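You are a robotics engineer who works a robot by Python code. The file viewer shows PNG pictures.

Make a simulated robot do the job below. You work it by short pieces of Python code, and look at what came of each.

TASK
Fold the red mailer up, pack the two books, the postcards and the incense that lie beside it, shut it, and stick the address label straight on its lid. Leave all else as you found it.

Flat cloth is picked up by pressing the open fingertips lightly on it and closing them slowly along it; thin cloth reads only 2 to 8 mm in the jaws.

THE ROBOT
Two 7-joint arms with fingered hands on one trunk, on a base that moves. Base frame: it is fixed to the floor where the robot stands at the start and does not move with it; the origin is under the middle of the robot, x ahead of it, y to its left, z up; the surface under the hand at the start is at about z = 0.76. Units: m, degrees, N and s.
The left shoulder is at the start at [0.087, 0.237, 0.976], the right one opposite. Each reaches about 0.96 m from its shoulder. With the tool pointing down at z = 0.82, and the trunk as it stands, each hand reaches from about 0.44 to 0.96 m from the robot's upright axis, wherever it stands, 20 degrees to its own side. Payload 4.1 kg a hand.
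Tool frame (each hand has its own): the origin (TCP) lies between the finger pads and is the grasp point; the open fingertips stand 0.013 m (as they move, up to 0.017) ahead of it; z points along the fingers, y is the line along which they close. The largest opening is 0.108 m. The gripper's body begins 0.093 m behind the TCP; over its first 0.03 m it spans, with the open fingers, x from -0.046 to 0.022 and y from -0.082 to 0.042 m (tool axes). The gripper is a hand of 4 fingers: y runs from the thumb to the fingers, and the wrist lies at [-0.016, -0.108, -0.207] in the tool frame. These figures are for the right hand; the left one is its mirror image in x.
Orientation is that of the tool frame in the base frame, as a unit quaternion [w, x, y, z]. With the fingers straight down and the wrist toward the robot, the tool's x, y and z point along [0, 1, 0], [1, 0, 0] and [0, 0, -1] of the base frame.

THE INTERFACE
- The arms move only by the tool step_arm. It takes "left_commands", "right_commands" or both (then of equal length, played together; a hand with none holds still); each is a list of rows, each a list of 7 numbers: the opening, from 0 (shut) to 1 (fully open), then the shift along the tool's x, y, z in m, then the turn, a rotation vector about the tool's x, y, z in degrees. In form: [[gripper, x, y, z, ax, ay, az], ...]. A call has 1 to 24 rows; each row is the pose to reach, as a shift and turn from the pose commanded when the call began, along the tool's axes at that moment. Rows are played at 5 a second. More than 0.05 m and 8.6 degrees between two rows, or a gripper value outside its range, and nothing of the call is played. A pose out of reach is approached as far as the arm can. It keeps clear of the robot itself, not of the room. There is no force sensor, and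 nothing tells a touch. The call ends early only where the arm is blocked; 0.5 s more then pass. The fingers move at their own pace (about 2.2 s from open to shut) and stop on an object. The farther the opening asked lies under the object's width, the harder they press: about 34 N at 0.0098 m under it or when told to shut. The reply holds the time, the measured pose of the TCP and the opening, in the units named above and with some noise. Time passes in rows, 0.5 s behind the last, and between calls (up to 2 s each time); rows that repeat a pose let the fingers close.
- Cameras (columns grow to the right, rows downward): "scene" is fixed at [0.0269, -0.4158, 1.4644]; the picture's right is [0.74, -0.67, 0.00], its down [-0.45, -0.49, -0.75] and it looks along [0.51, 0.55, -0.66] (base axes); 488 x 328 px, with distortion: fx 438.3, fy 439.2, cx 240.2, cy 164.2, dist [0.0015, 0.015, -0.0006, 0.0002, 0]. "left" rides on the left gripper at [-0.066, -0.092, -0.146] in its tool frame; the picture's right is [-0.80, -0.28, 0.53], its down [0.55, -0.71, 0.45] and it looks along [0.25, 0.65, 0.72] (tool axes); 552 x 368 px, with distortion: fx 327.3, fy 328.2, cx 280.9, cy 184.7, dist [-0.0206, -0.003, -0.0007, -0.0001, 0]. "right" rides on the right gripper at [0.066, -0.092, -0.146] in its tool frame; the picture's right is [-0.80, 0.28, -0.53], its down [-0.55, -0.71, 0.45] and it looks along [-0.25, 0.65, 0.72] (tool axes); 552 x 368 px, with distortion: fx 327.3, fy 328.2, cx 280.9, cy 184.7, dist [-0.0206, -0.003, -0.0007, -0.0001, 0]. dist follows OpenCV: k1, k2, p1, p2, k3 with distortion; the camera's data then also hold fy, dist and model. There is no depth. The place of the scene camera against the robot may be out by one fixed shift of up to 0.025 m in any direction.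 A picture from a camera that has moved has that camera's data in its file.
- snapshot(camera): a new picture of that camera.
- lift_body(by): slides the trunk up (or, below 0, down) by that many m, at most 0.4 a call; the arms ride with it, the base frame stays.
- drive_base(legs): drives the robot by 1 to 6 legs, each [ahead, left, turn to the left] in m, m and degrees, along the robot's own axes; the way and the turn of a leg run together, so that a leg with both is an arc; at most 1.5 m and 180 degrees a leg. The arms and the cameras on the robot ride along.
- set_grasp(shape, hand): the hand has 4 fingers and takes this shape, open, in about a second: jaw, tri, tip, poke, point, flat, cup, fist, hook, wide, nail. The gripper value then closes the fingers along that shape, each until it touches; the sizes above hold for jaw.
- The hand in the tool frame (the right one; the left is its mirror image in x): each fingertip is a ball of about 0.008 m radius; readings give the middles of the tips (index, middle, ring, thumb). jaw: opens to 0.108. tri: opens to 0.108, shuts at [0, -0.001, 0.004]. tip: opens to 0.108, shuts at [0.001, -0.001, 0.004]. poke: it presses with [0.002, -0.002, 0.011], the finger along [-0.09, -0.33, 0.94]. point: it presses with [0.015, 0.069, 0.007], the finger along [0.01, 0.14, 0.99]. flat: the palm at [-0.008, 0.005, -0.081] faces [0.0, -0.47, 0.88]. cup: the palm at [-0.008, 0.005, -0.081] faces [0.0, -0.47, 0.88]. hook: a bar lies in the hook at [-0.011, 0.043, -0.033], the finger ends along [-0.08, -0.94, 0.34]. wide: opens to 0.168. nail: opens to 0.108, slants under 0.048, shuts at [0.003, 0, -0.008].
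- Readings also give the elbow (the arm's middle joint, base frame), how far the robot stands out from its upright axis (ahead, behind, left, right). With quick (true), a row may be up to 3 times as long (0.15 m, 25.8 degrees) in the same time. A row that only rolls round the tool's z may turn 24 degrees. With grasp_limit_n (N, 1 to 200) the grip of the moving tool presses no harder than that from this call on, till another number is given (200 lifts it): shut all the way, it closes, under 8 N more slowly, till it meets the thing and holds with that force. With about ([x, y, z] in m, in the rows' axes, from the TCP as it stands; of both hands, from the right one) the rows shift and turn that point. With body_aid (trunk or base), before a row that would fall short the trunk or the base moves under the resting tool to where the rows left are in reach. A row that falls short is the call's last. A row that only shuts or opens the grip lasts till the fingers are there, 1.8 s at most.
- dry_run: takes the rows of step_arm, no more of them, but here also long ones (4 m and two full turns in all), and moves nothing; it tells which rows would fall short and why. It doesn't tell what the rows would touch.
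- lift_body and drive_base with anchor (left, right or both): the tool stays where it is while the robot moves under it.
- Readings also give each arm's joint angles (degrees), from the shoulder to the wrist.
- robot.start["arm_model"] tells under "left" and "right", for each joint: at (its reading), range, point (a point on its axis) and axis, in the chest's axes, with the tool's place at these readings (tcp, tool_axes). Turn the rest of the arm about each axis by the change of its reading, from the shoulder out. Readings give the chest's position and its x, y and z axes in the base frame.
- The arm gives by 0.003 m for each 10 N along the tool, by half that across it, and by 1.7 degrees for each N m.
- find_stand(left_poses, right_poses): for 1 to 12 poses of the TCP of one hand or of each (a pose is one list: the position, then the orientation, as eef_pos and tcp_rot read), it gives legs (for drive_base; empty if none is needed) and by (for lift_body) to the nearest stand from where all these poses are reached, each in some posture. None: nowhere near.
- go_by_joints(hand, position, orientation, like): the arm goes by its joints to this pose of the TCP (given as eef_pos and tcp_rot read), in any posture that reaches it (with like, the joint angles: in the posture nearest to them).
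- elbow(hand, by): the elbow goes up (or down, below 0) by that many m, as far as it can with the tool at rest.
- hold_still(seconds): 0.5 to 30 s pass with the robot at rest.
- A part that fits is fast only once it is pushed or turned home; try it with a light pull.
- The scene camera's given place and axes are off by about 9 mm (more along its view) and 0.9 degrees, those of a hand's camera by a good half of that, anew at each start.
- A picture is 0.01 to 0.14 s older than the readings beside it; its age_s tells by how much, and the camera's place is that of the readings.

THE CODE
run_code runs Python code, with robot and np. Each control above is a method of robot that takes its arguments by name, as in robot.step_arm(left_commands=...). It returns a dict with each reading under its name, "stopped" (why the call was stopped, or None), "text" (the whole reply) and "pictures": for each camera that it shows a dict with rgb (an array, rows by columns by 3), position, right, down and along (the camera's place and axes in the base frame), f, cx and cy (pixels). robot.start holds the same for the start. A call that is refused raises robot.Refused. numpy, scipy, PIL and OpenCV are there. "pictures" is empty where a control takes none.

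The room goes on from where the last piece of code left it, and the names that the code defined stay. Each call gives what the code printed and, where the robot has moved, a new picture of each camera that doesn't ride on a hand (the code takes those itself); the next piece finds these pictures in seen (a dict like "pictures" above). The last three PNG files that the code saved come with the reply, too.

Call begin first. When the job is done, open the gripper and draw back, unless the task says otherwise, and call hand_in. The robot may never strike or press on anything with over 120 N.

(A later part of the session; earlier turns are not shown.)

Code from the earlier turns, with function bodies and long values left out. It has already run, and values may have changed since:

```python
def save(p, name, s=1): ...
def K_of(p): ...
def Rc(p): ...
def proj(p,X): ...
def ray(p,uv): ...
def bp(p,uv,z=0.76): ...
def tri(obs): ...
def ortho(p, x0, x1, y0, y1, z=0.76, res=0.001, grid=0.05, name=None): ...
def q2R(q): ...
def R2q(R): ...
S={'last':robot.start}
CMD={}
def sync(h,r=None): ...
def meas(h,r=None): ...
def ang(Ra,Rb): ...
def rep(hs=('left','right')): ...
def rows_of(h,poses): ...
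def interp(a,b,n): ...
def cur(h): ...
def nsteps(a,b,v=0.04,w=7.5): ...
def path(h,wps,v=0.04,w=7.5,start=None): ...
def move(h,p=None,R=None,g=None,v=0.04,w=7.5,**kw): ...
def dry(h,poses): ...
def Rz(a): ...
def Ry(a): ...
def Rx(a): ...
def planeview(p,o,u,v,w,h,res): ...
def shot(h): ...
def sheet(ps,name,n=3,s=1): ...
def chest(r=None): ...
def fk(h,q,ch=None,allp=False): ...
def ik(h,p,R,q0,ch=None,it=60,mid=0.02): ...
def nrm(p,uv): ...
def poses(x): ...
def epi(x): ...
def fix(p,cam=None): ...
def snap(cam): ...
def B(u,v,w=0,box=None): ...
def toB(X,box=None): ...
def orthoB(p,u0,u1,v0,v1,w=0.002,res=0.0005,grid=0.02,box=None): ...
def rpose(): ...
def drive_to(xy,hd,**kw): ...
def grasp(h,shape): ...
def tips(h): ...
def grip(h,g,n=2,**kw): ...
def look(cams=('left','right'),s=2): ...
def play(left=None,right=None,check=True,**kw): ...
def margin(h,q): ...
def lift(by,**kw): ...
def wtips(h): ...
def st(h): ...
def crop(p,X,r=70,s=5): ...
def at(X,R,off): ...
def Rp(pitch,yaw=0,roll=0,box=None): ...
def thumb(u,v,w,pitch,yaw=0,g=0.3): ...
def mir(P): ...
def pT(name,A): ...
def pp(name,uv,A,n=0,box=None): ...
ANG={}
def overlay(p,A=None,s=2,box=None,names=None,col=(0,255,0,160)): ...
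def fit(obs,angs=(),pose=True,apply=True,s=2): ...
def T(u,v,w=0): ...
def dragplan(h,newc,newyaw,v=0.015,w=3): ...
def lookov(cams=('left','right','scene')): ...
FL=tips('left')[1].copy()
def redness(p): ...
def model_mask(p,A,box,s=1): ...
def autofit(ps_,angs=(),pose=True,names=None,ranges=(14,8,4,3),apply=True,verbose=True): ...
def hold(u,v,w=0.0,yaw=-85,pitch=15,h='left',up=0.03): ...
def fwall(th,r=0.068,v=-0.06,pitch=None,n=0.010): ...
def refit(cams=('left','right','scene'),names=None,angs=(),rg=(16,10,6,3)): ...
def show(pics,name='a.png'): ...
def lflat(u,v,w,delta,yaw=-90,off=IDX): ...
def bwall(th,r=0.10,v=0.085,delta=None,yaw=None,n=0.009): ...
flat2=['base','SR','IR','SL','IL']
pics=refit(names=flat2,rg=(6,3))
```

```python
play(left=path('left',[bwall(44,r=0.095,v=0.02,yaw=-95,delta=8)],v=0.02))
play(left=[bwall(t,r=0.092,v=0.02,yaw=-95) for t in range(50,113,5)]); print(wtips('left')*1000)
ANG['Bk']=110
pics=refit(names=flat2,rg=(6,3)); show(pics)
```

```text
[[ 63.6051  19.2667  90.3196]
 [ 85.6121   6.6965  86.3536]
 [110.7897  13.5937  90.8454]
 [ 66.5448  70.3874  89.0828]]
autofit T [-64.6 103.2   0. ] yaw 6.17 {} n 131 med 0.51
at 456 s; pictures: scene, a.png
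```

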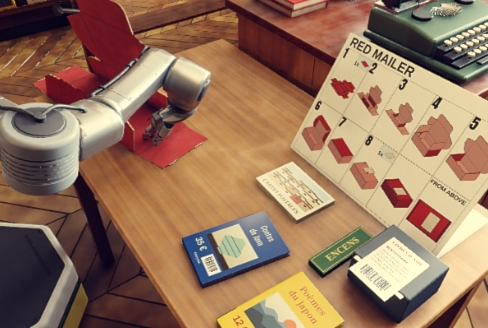

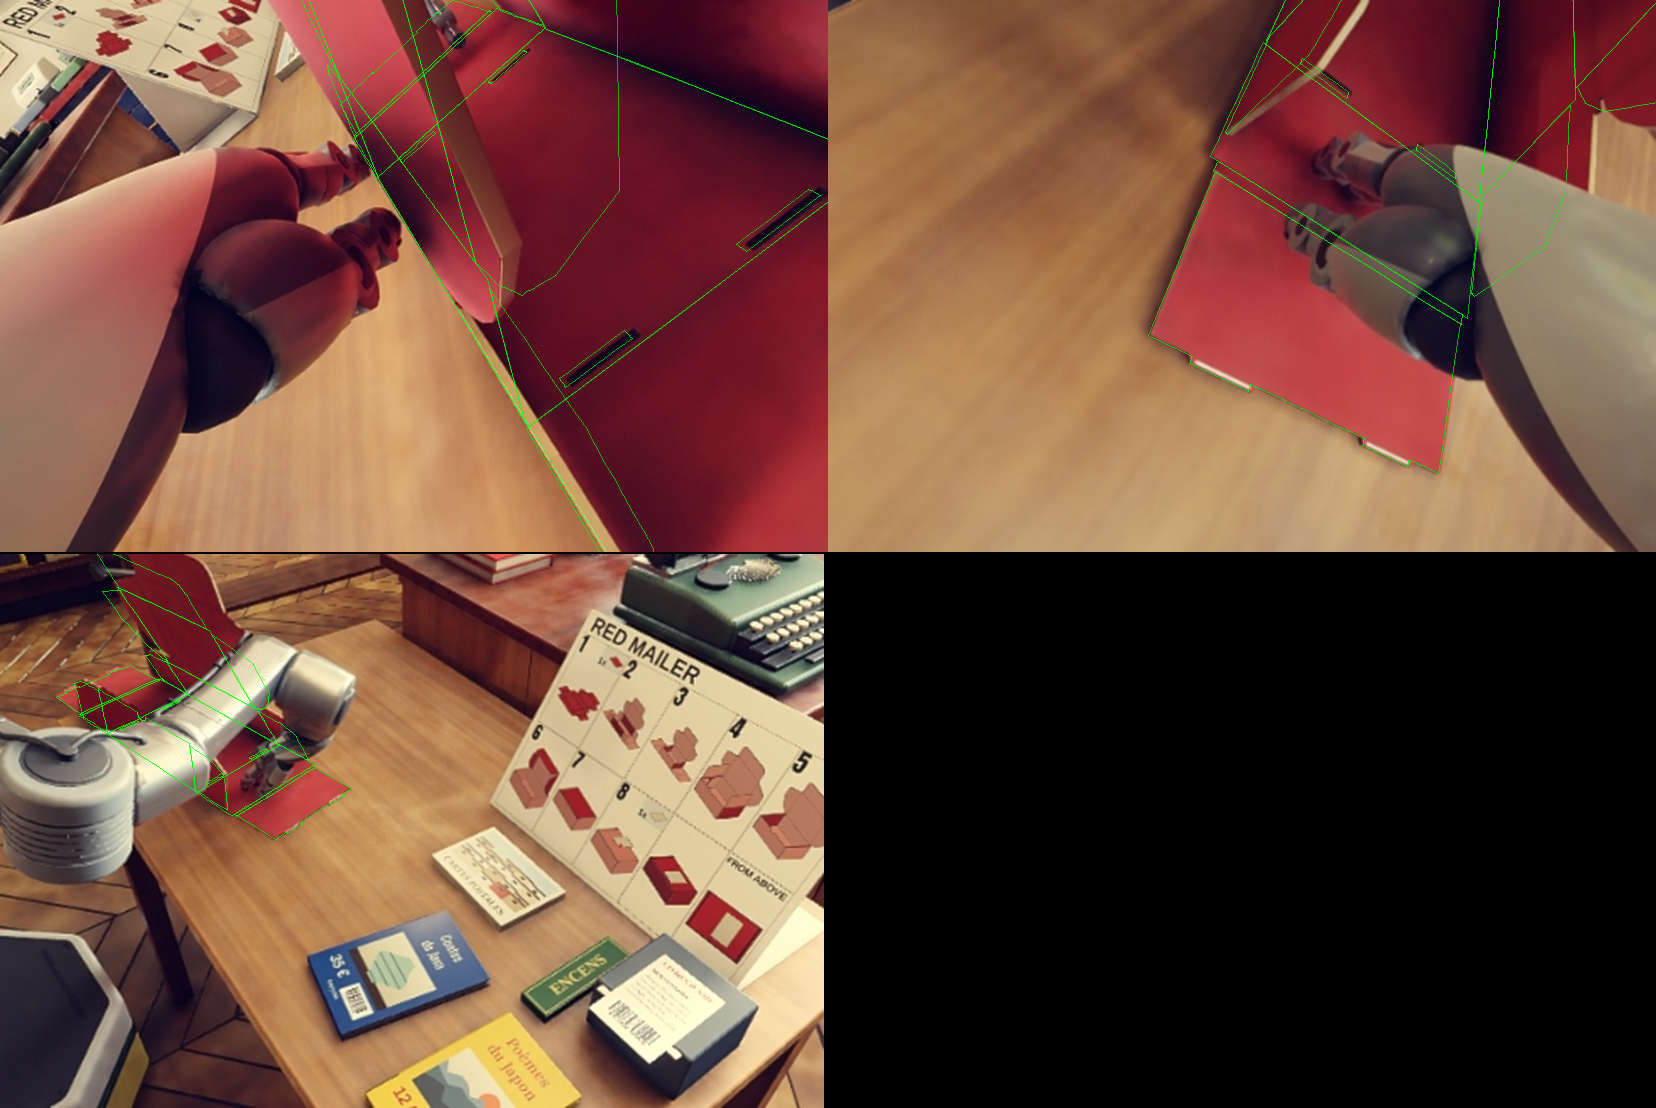

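```python
play(left=[bwall(t,r=np.interp(t,[110,135],[0.092,0.074]),v=0.02,yaw=-95) for t in range(113,139,4)])
pics=refit(names=flat2,rg=(8,5,3))
def wall_angle(tip,cu=0.082,sgn=1,n=0.008):
    du=(tip[0]-cu)*sgn; dw=tip[2]-0.001; return np.degrees(np.arctan2(dw,du)+np.arcsin(n/np.hypot(du,dw)))
a=wall_angle(wtips('left')[0]); print(a,wtips('left')*1000); ANG['Bk']=a
show(pics)
```

```text
autofit T [-66.1 102.4   0. ] yaw 6.39 {} n 95 med 0.45
130.14712159332296 [[40.6714 18.3915 62.4053]
 [62.3041  7.2747 55.0606]
 [87.42   13.4395 60.7917]
 [42.6497 68.402  68.7076]]
at 458 s; pictures: scene, a.png
```

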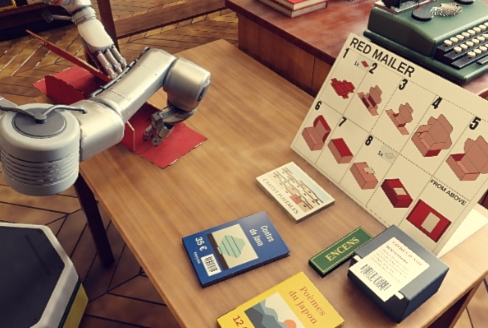

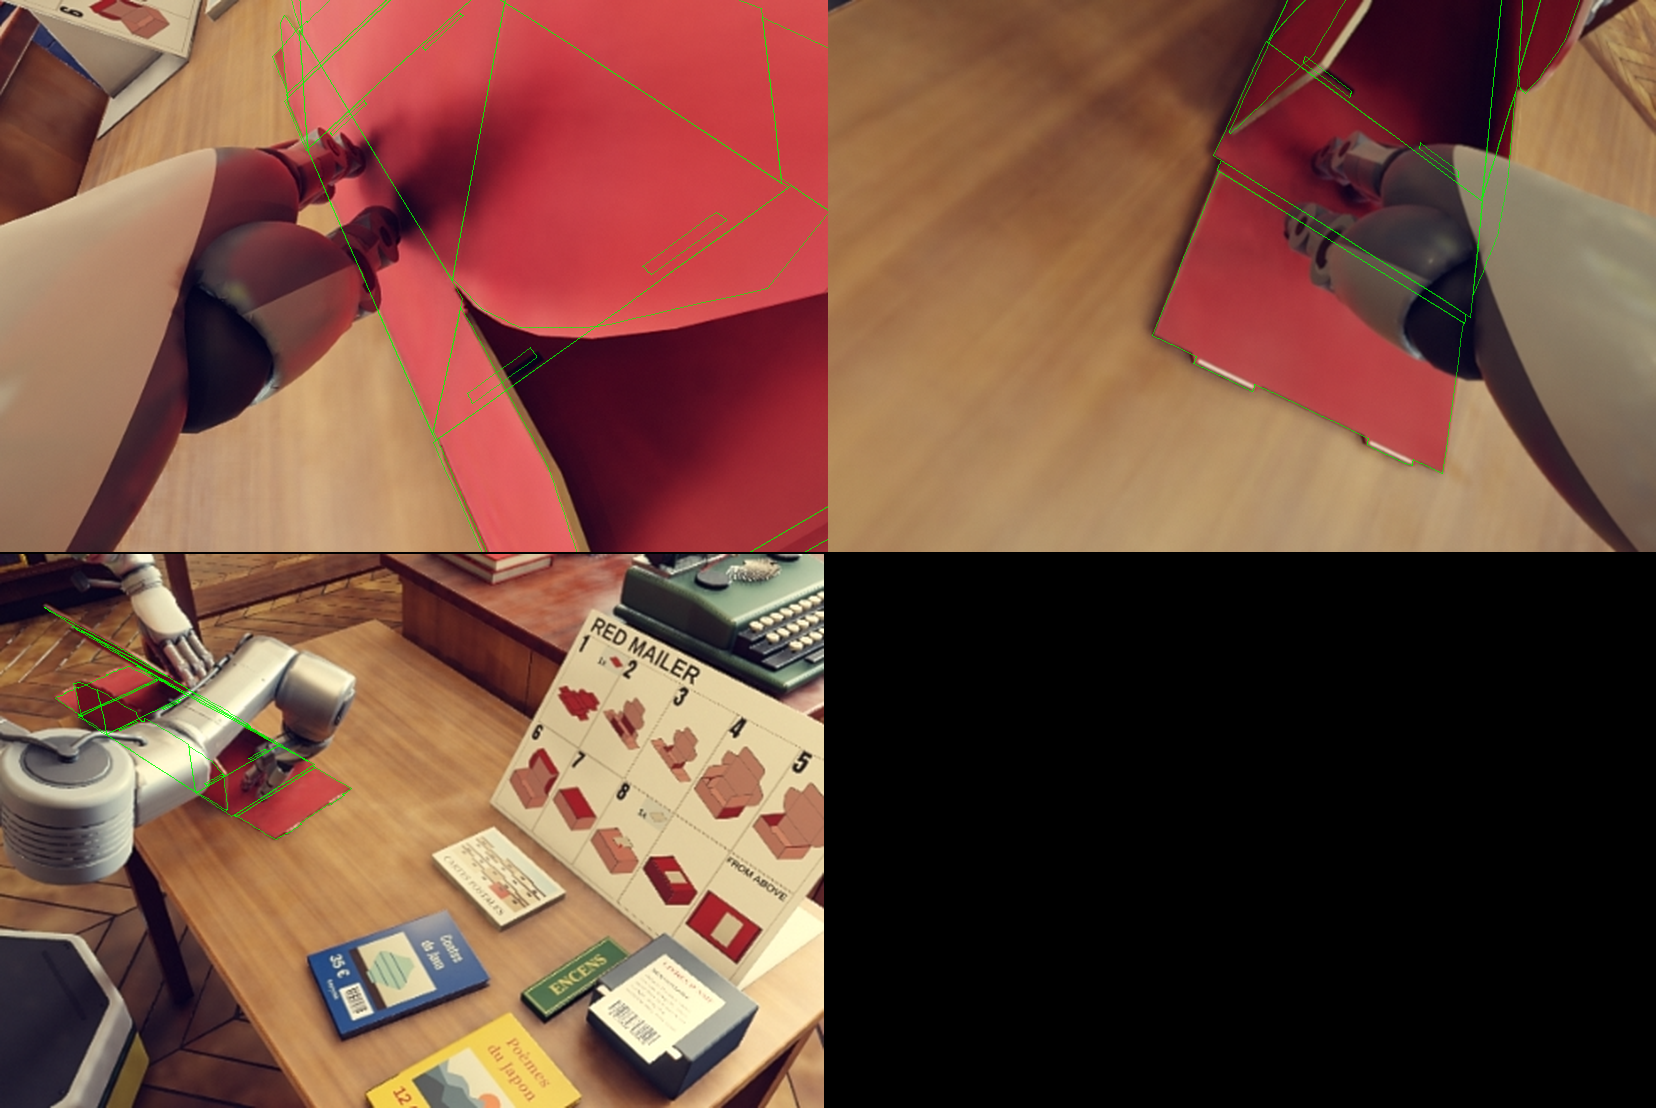

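```python
S['last']=robot.hold_still(seconds=25)
play(left=[bwall(t,r=np.interp(t,[100,135],[0.085,0.074]),v=0.02,yaw=-95) for t in range(130,62,-6)])
ANG['Bk']=88
pics=refit(names=flat2,rg=(6,3)); show(pics)
```

```text
autofit T [-66.8 102.6   0. ] yaw 6.36 {} n 144 med 0.47
at 487 s; pictures: scene, a.png
```

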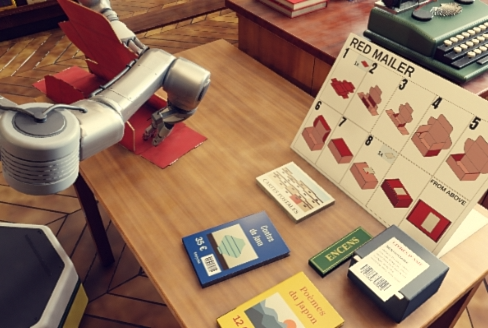

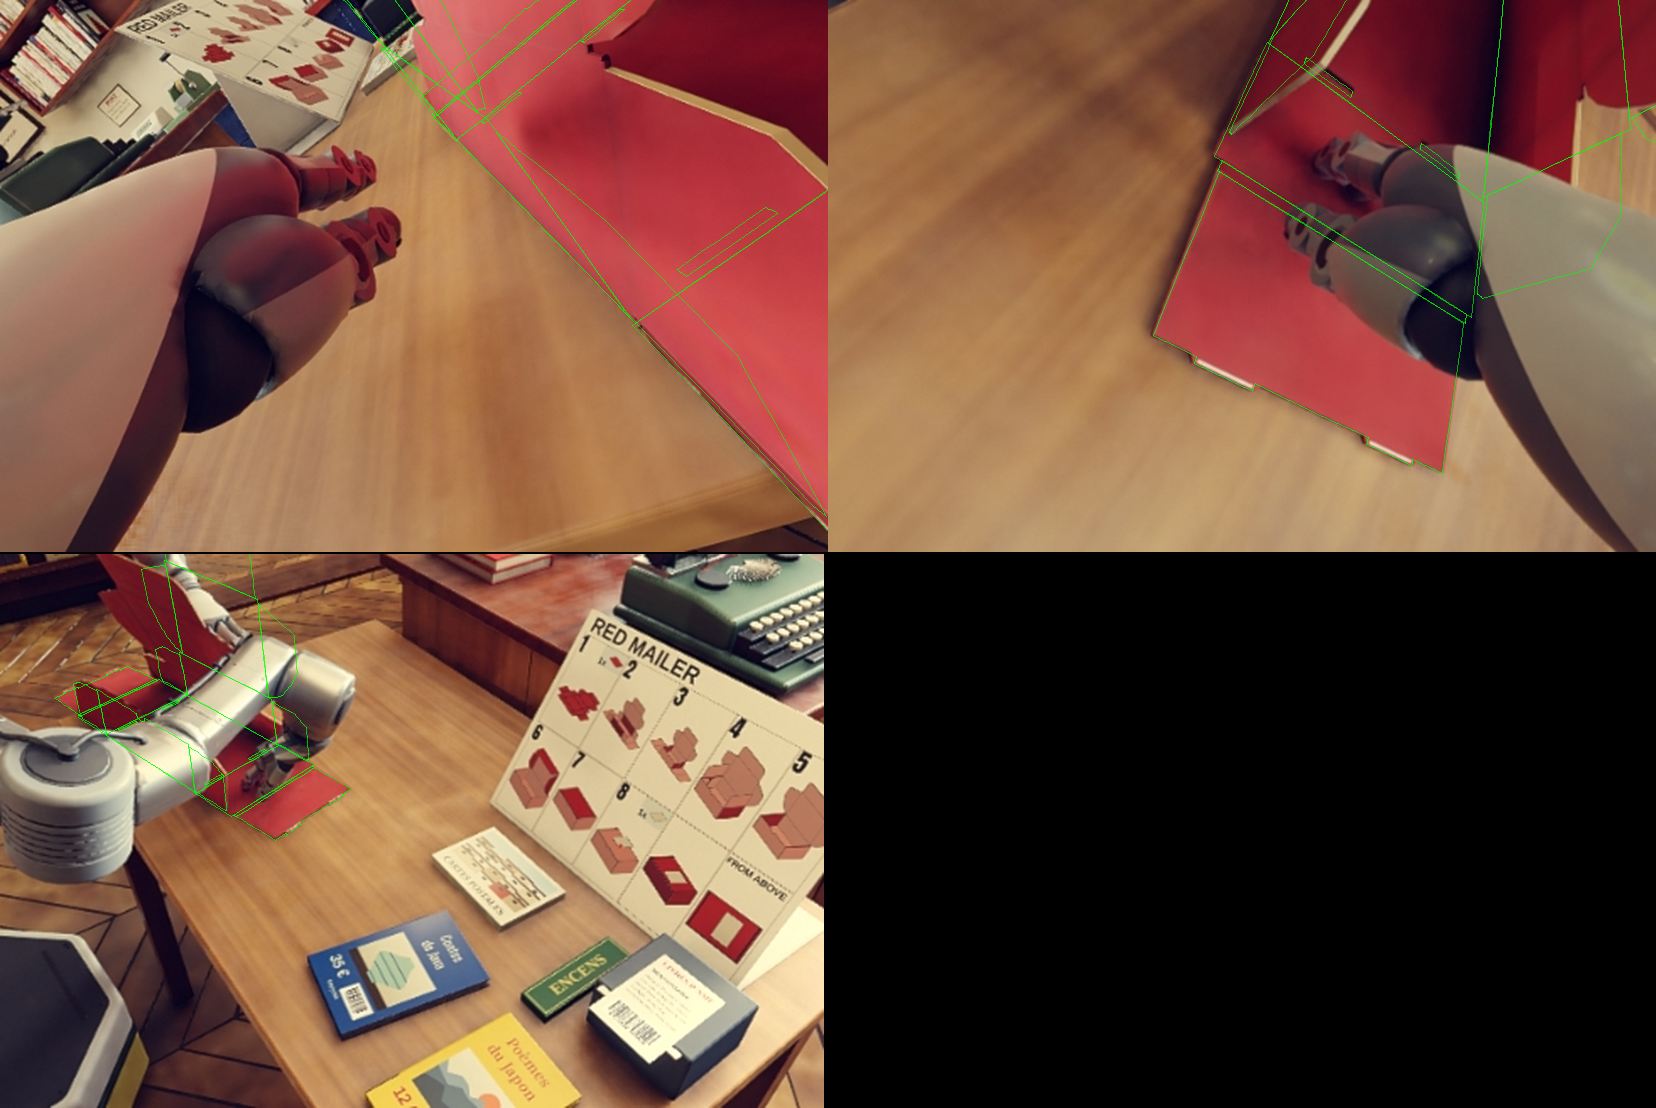

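```python
pl,pr=pics['left'],pics['right']
fit([(pl,'Bk',(166,118),(605,60),1.5),(pl,'eBL',(159,170),(780,130),1.5),(pr,'Bk',(166,-118),(1582-828,95),1.5)],['Bk','eBL'],pose=False)
play(left=path('left',[bwall(68,r=0.085,v=0.26,yaw=-95),lflat(0.06,0.30,0.16,30,-90)],v=0.035))
pics={c:snap(c) for c in ('left','right','scene')}; show(pics); rep()
```

```text
box [0.4591 0.5594 0.76  ] yaw 6.36 {'Bk': 110.0, 'eBL': 1.5} res [6.1 3.7 2.3]
left p [0.4904 0.97   0.8964] err [ 3.352   0.8796 -1.0211] mm ang 0.1 w 0.0003 q [77.0, 85.9, -84.8, 122.8, 115.8, -43.5, -40.8] elb [0.2421, 1.2749, 1.2251]
right p [0.4564 0.2684 0.7722] err [1.4429 4.044  8.1274] mm ang 2.6 w 0.0001 q [31.3, 73.5, -39.9, 105.3, 97.7, -71.9, -63.1] elb [0.1454, 0.1185, 1.0618]
t 490.6 stopped None
at 491 s; pictures: scene, a.png
```

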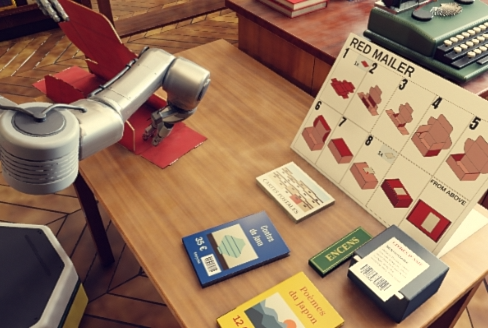

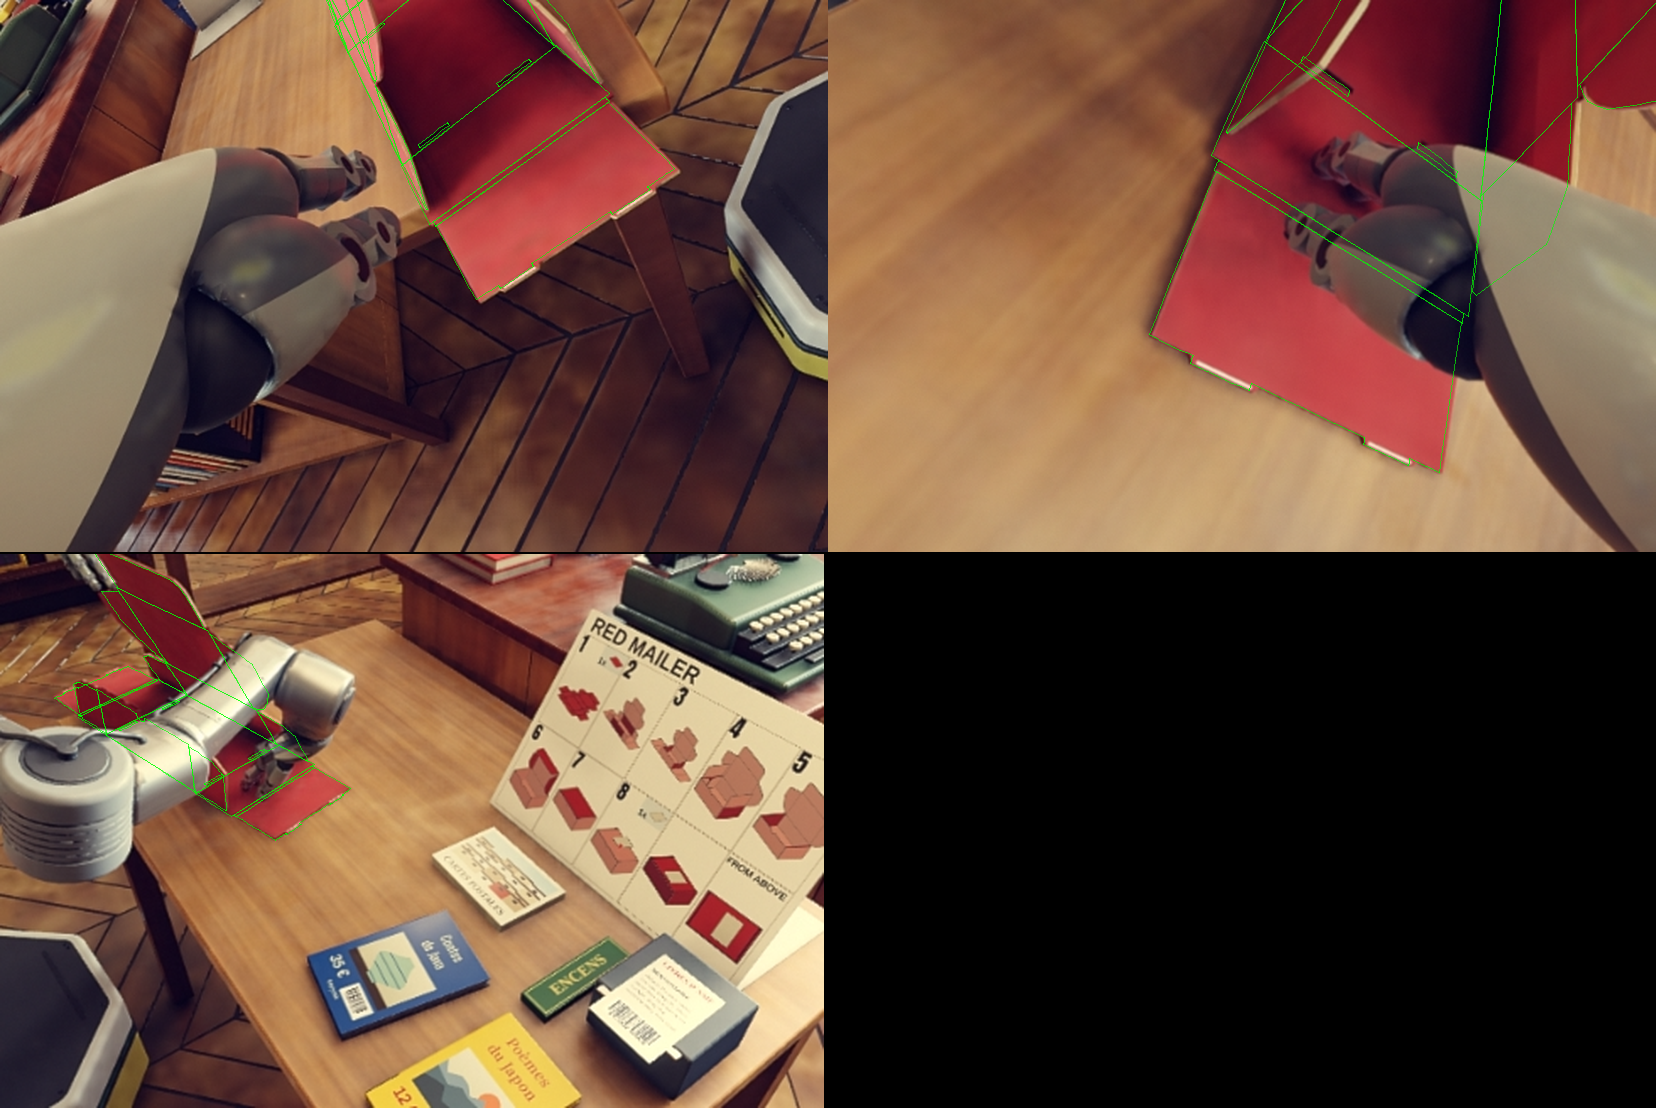

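```python
def bback(th,r=0.115,v=0.03,n=0.009):
    t=np.radians(th); u=0.082+r*np.cos(t)-n*np.sin(t); w=0.001+r*np.sin(t)+n*np.cos(t)
    return lflat(u,v,w,18,-62,off=FL)
play(left=path('left',[lflat(-0.02,0.26,0.125,18,-62,off=FL),lflat(-0.02,0.03,0.115,18,-62,off=FL),bback(116)],v=0.03))
play(left=[bback(t) for t in range(111,69,-5)]); print(wtips('left')*1000)
ANG['Bk']=73; p1=snap('left'); ps1=snap('scene')
S['last']=robot.hold_still(seconds=8)
play(left=[bback(t) for t in range(76,120,6)]); play(left=path('left',[lflat(-0.02,0.03,0.115,18,-62,off=FL),lflat(-0.02,0.26,0.125,18,-62,off=FL),lflat(0.06,0.30,0.16,30,-90)],v=0.035))
sheet([overlay(p1,s=1.5),overlay(ps1,s=1.69)],'b.png',2)
ANG['Bk']=94
pics=refit(names=flat2,rg=(6,3)); autofit([pics['scene']],angs=['Bk','lid'],pose=False,names=['lid','T','WR','WL','eBR'],ranges=(20,12,6,3)); show(pics)
```

```text
[[ 85.0478  29.5496 111.5907]
 [112.6106  29.0259 111.0659]
 [130.8619  50.7407 113.1315]
 [ 62.9531  72.2317 110.0679]]
autofit T [-65.6 102.7   0. ] yaw 6.38 {} n 128 med 0.46
autofit T [-65.6 102.7   0. ] yaw 6.38 {'Bk': 49.6, 'lid': 56.6} n 11 med 0.29
at 512 s; pictures: scene, b.png, a.png
```

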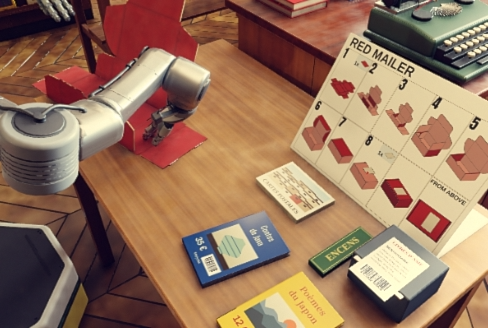

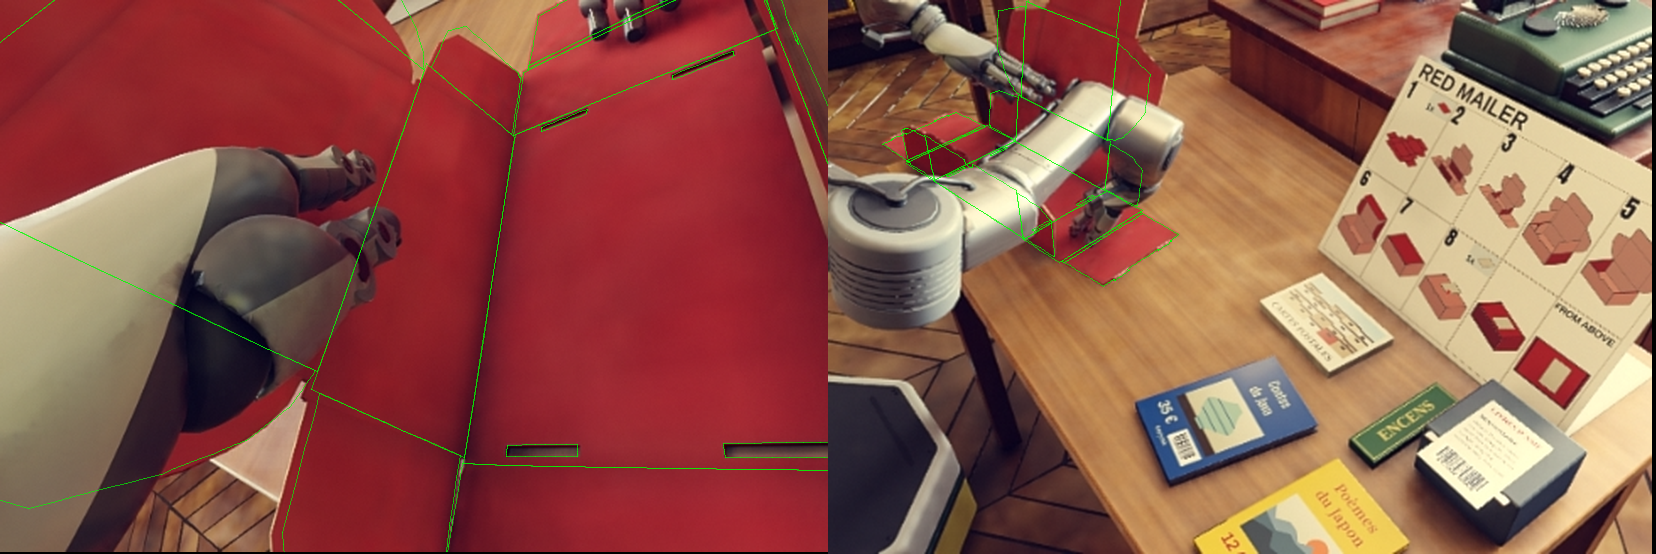

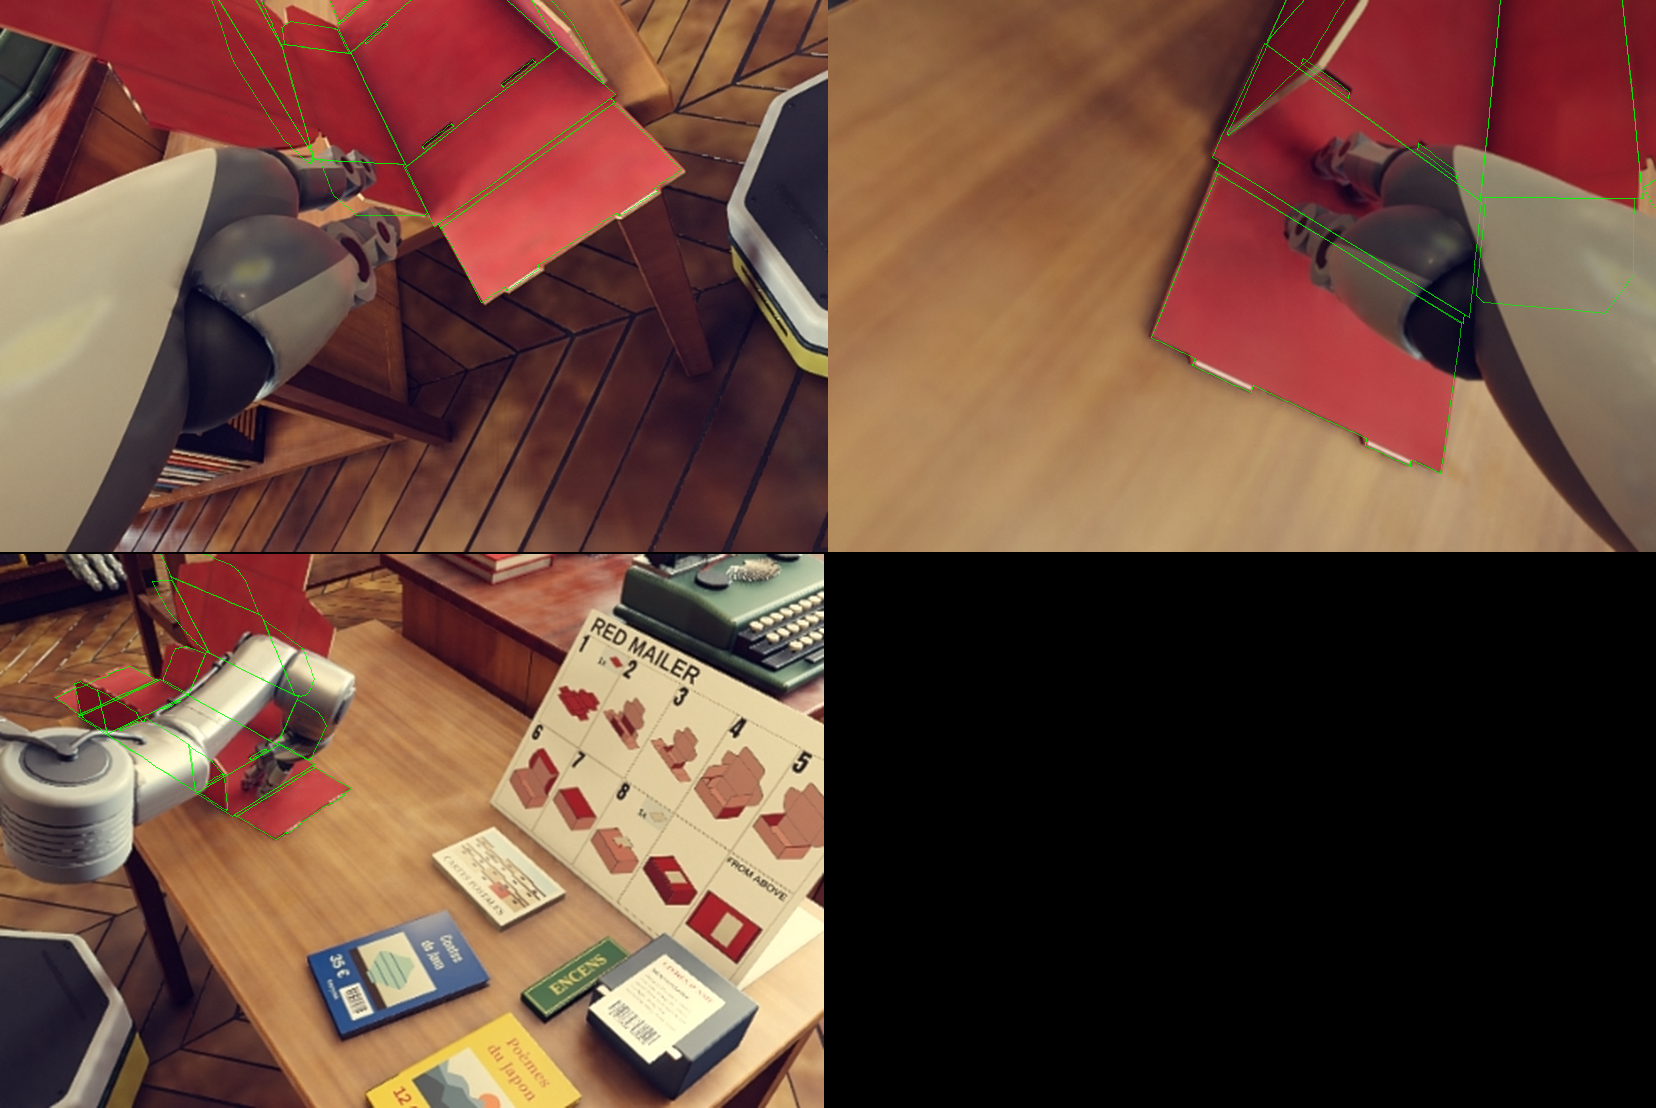

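```python
ANG.update(Bk=58,lid=0)
pl=pics['left']; S['last']=robot.hold_still(seconds=10); pl2=snap('left')
overlay(pl,s=2.5).save('a.png'); overlay(pl2,s=2.5).save('b.png')
```

```text
at 522 s; pictures: scene, a.png, b.png
```

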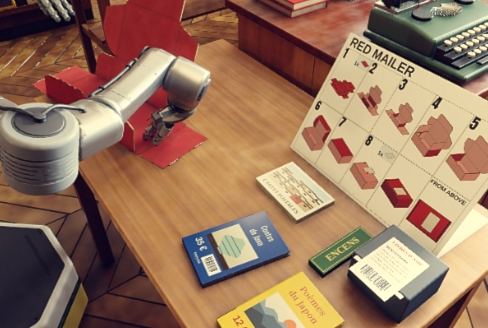

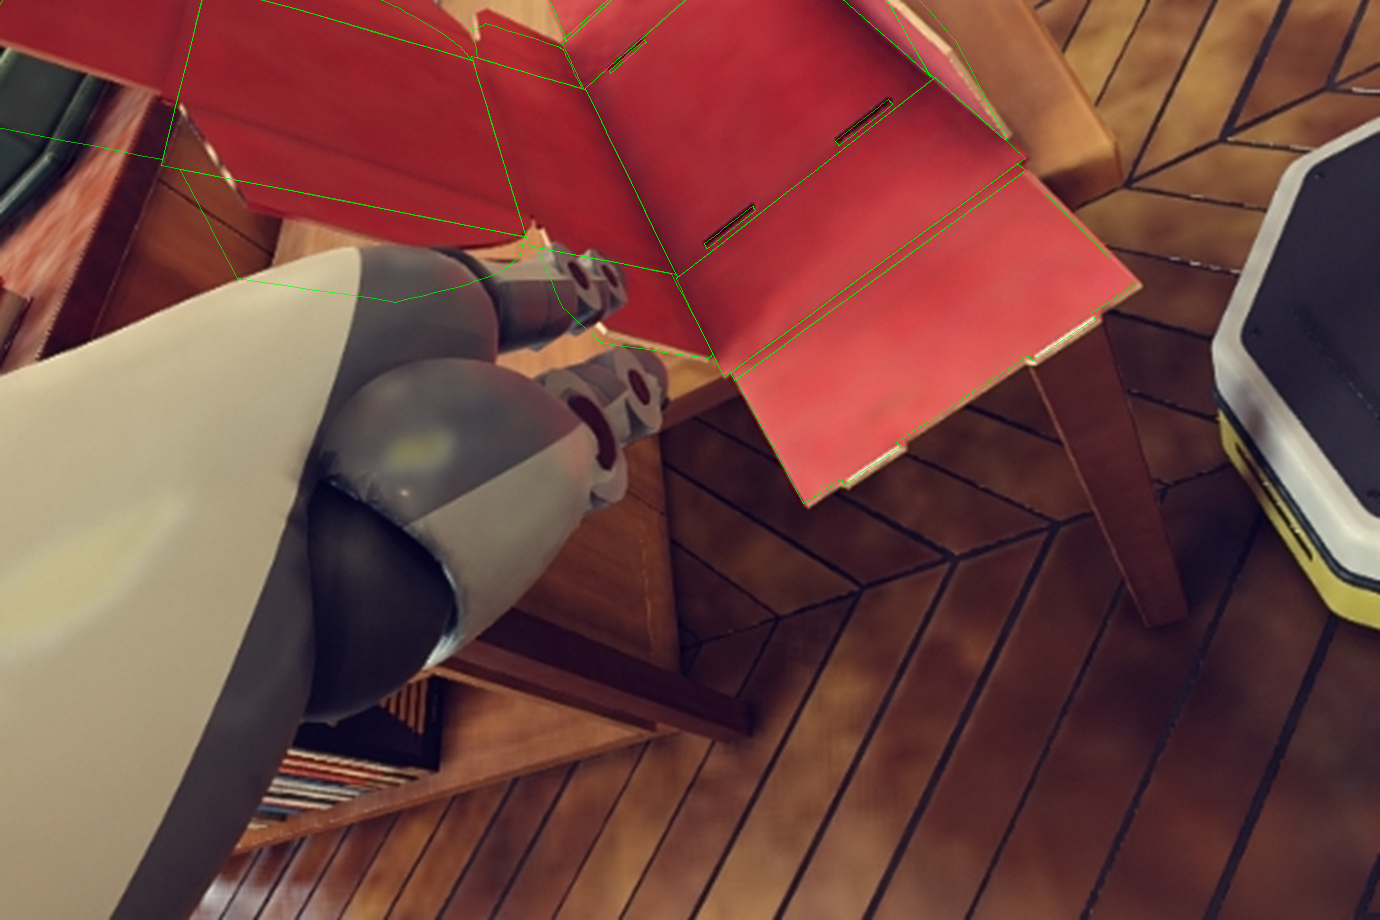

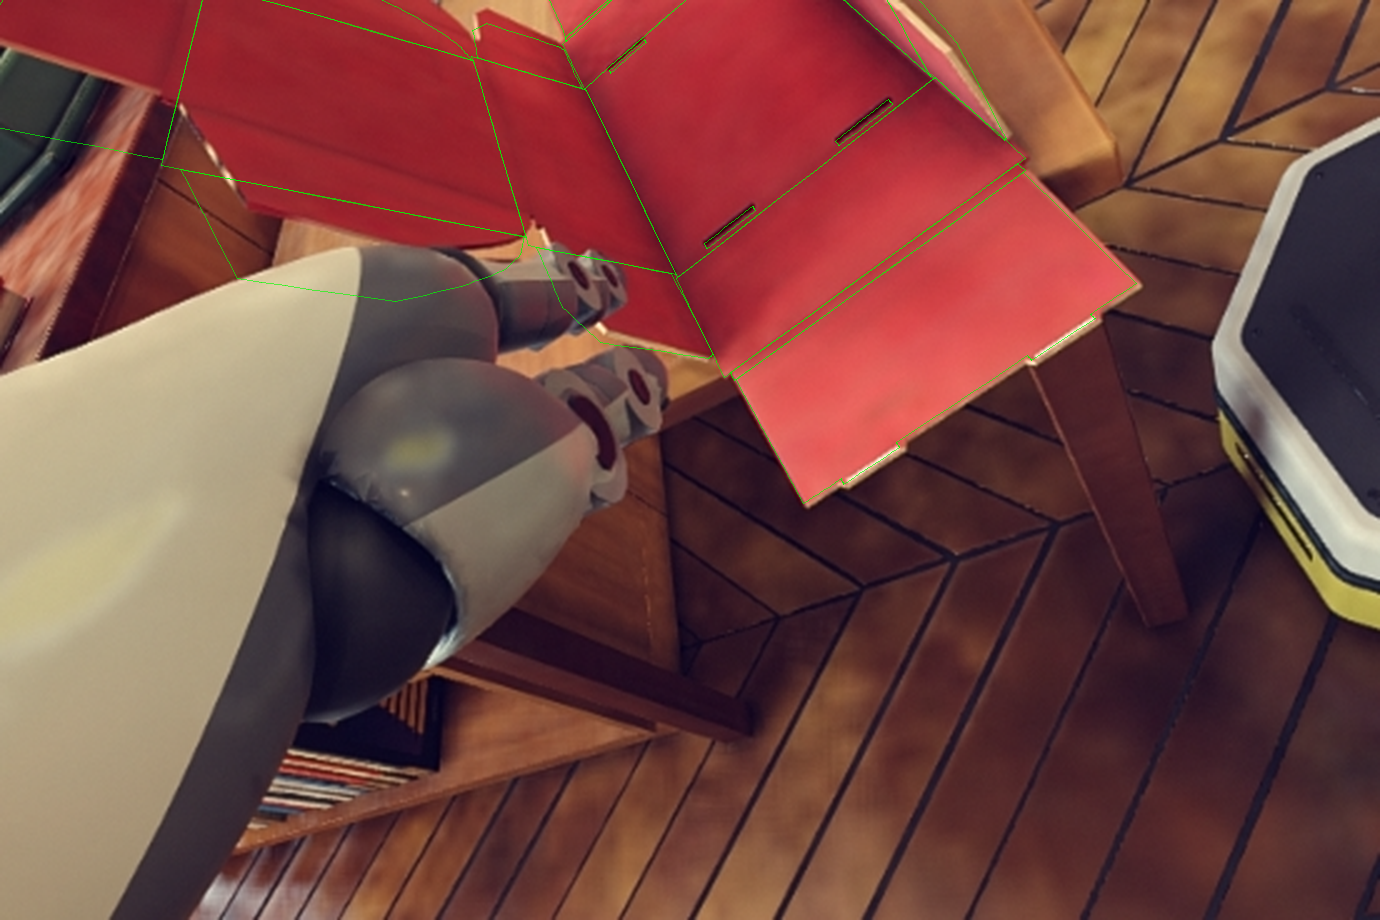

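```python
def bk_angle(p,pix=None):
    pass
ANG.update(Bk=65,lid=0)
obs_pose=lflat(0.06,0.30,0.16,30,-90)
play(left=path('left',[bwall(48,r=0.09,v=0.26,yaw=-95,delta=10),bwall(50,r=0.09,v=0.02,yaw=-95,delta=10)],v=0.035))
play(left=[bwall(t,r=0.085,v=0.02,yaw=-95) for t in range(56,108,5)]); print(wall_angle(wtips('left')[0]))
ANG['Bk']=wall_angle(wtips('left')[0]); ps1=snap('scene'); p1=snap('left')
ims=[overlay(p1,s=1.5),overlay(ps1,s=1.69)]
play(left=[bwall(t,r=0.085,v=0.02,yaw=-95) for t in range(100,54,-5)]); S['last']=robot.hold_still(seconds=3)
ANG['Bk']=85
ims+=[overlay(snap('left'),s=1.5),overlay(snap('scene'),s=1.69)]
sheet(ims,'a.png',2)
```

```text
101.77440066731332
at 533 s; pictures: scene, a.png
```

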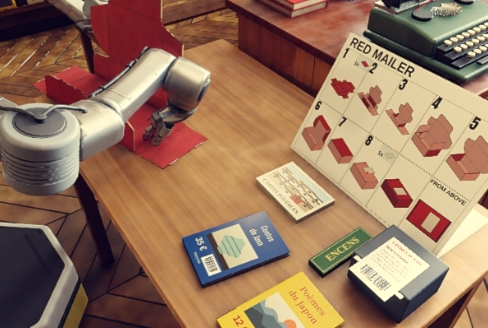

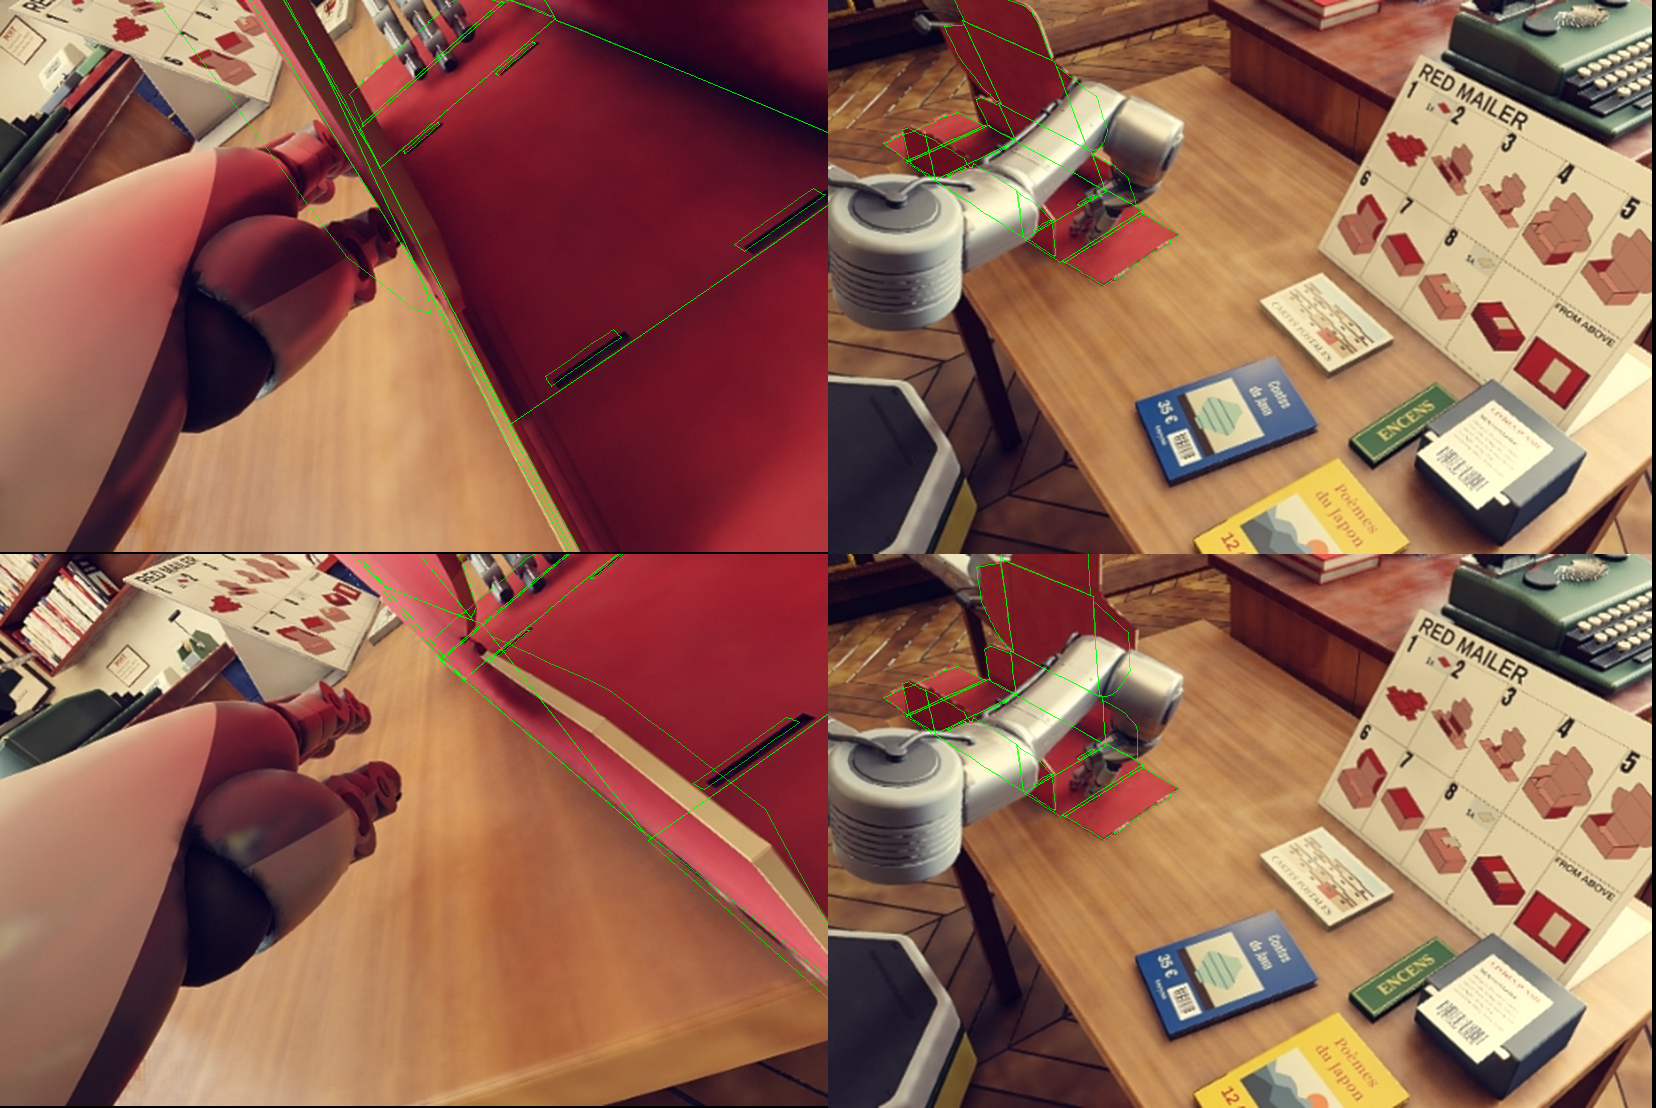

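```python
play(left=[bwall(t,r=0.085,v=0.02,yaw=-95) for t in list(range(66,117,5))+[117.5]]); print(wall_angle(wtips('left')[0]))
S['last']=robot.hold_still(seconds=3)
play(left=[bwall(t,r=0.085,v=0.02,yaw=-95) for t in range(114,62,-4)]); S['last']=robot.hold_still(seconds=3)
ANG['Bk']=92
pics=refit(names=flat2,rg=(6,3)); show(pics)
```

```text
113.62078592993556
autofit T [-67.7 100.7   0. ] yaw 6.94 {} n 128 med 0.64
at 546 s; pictures: scene, a.png
```

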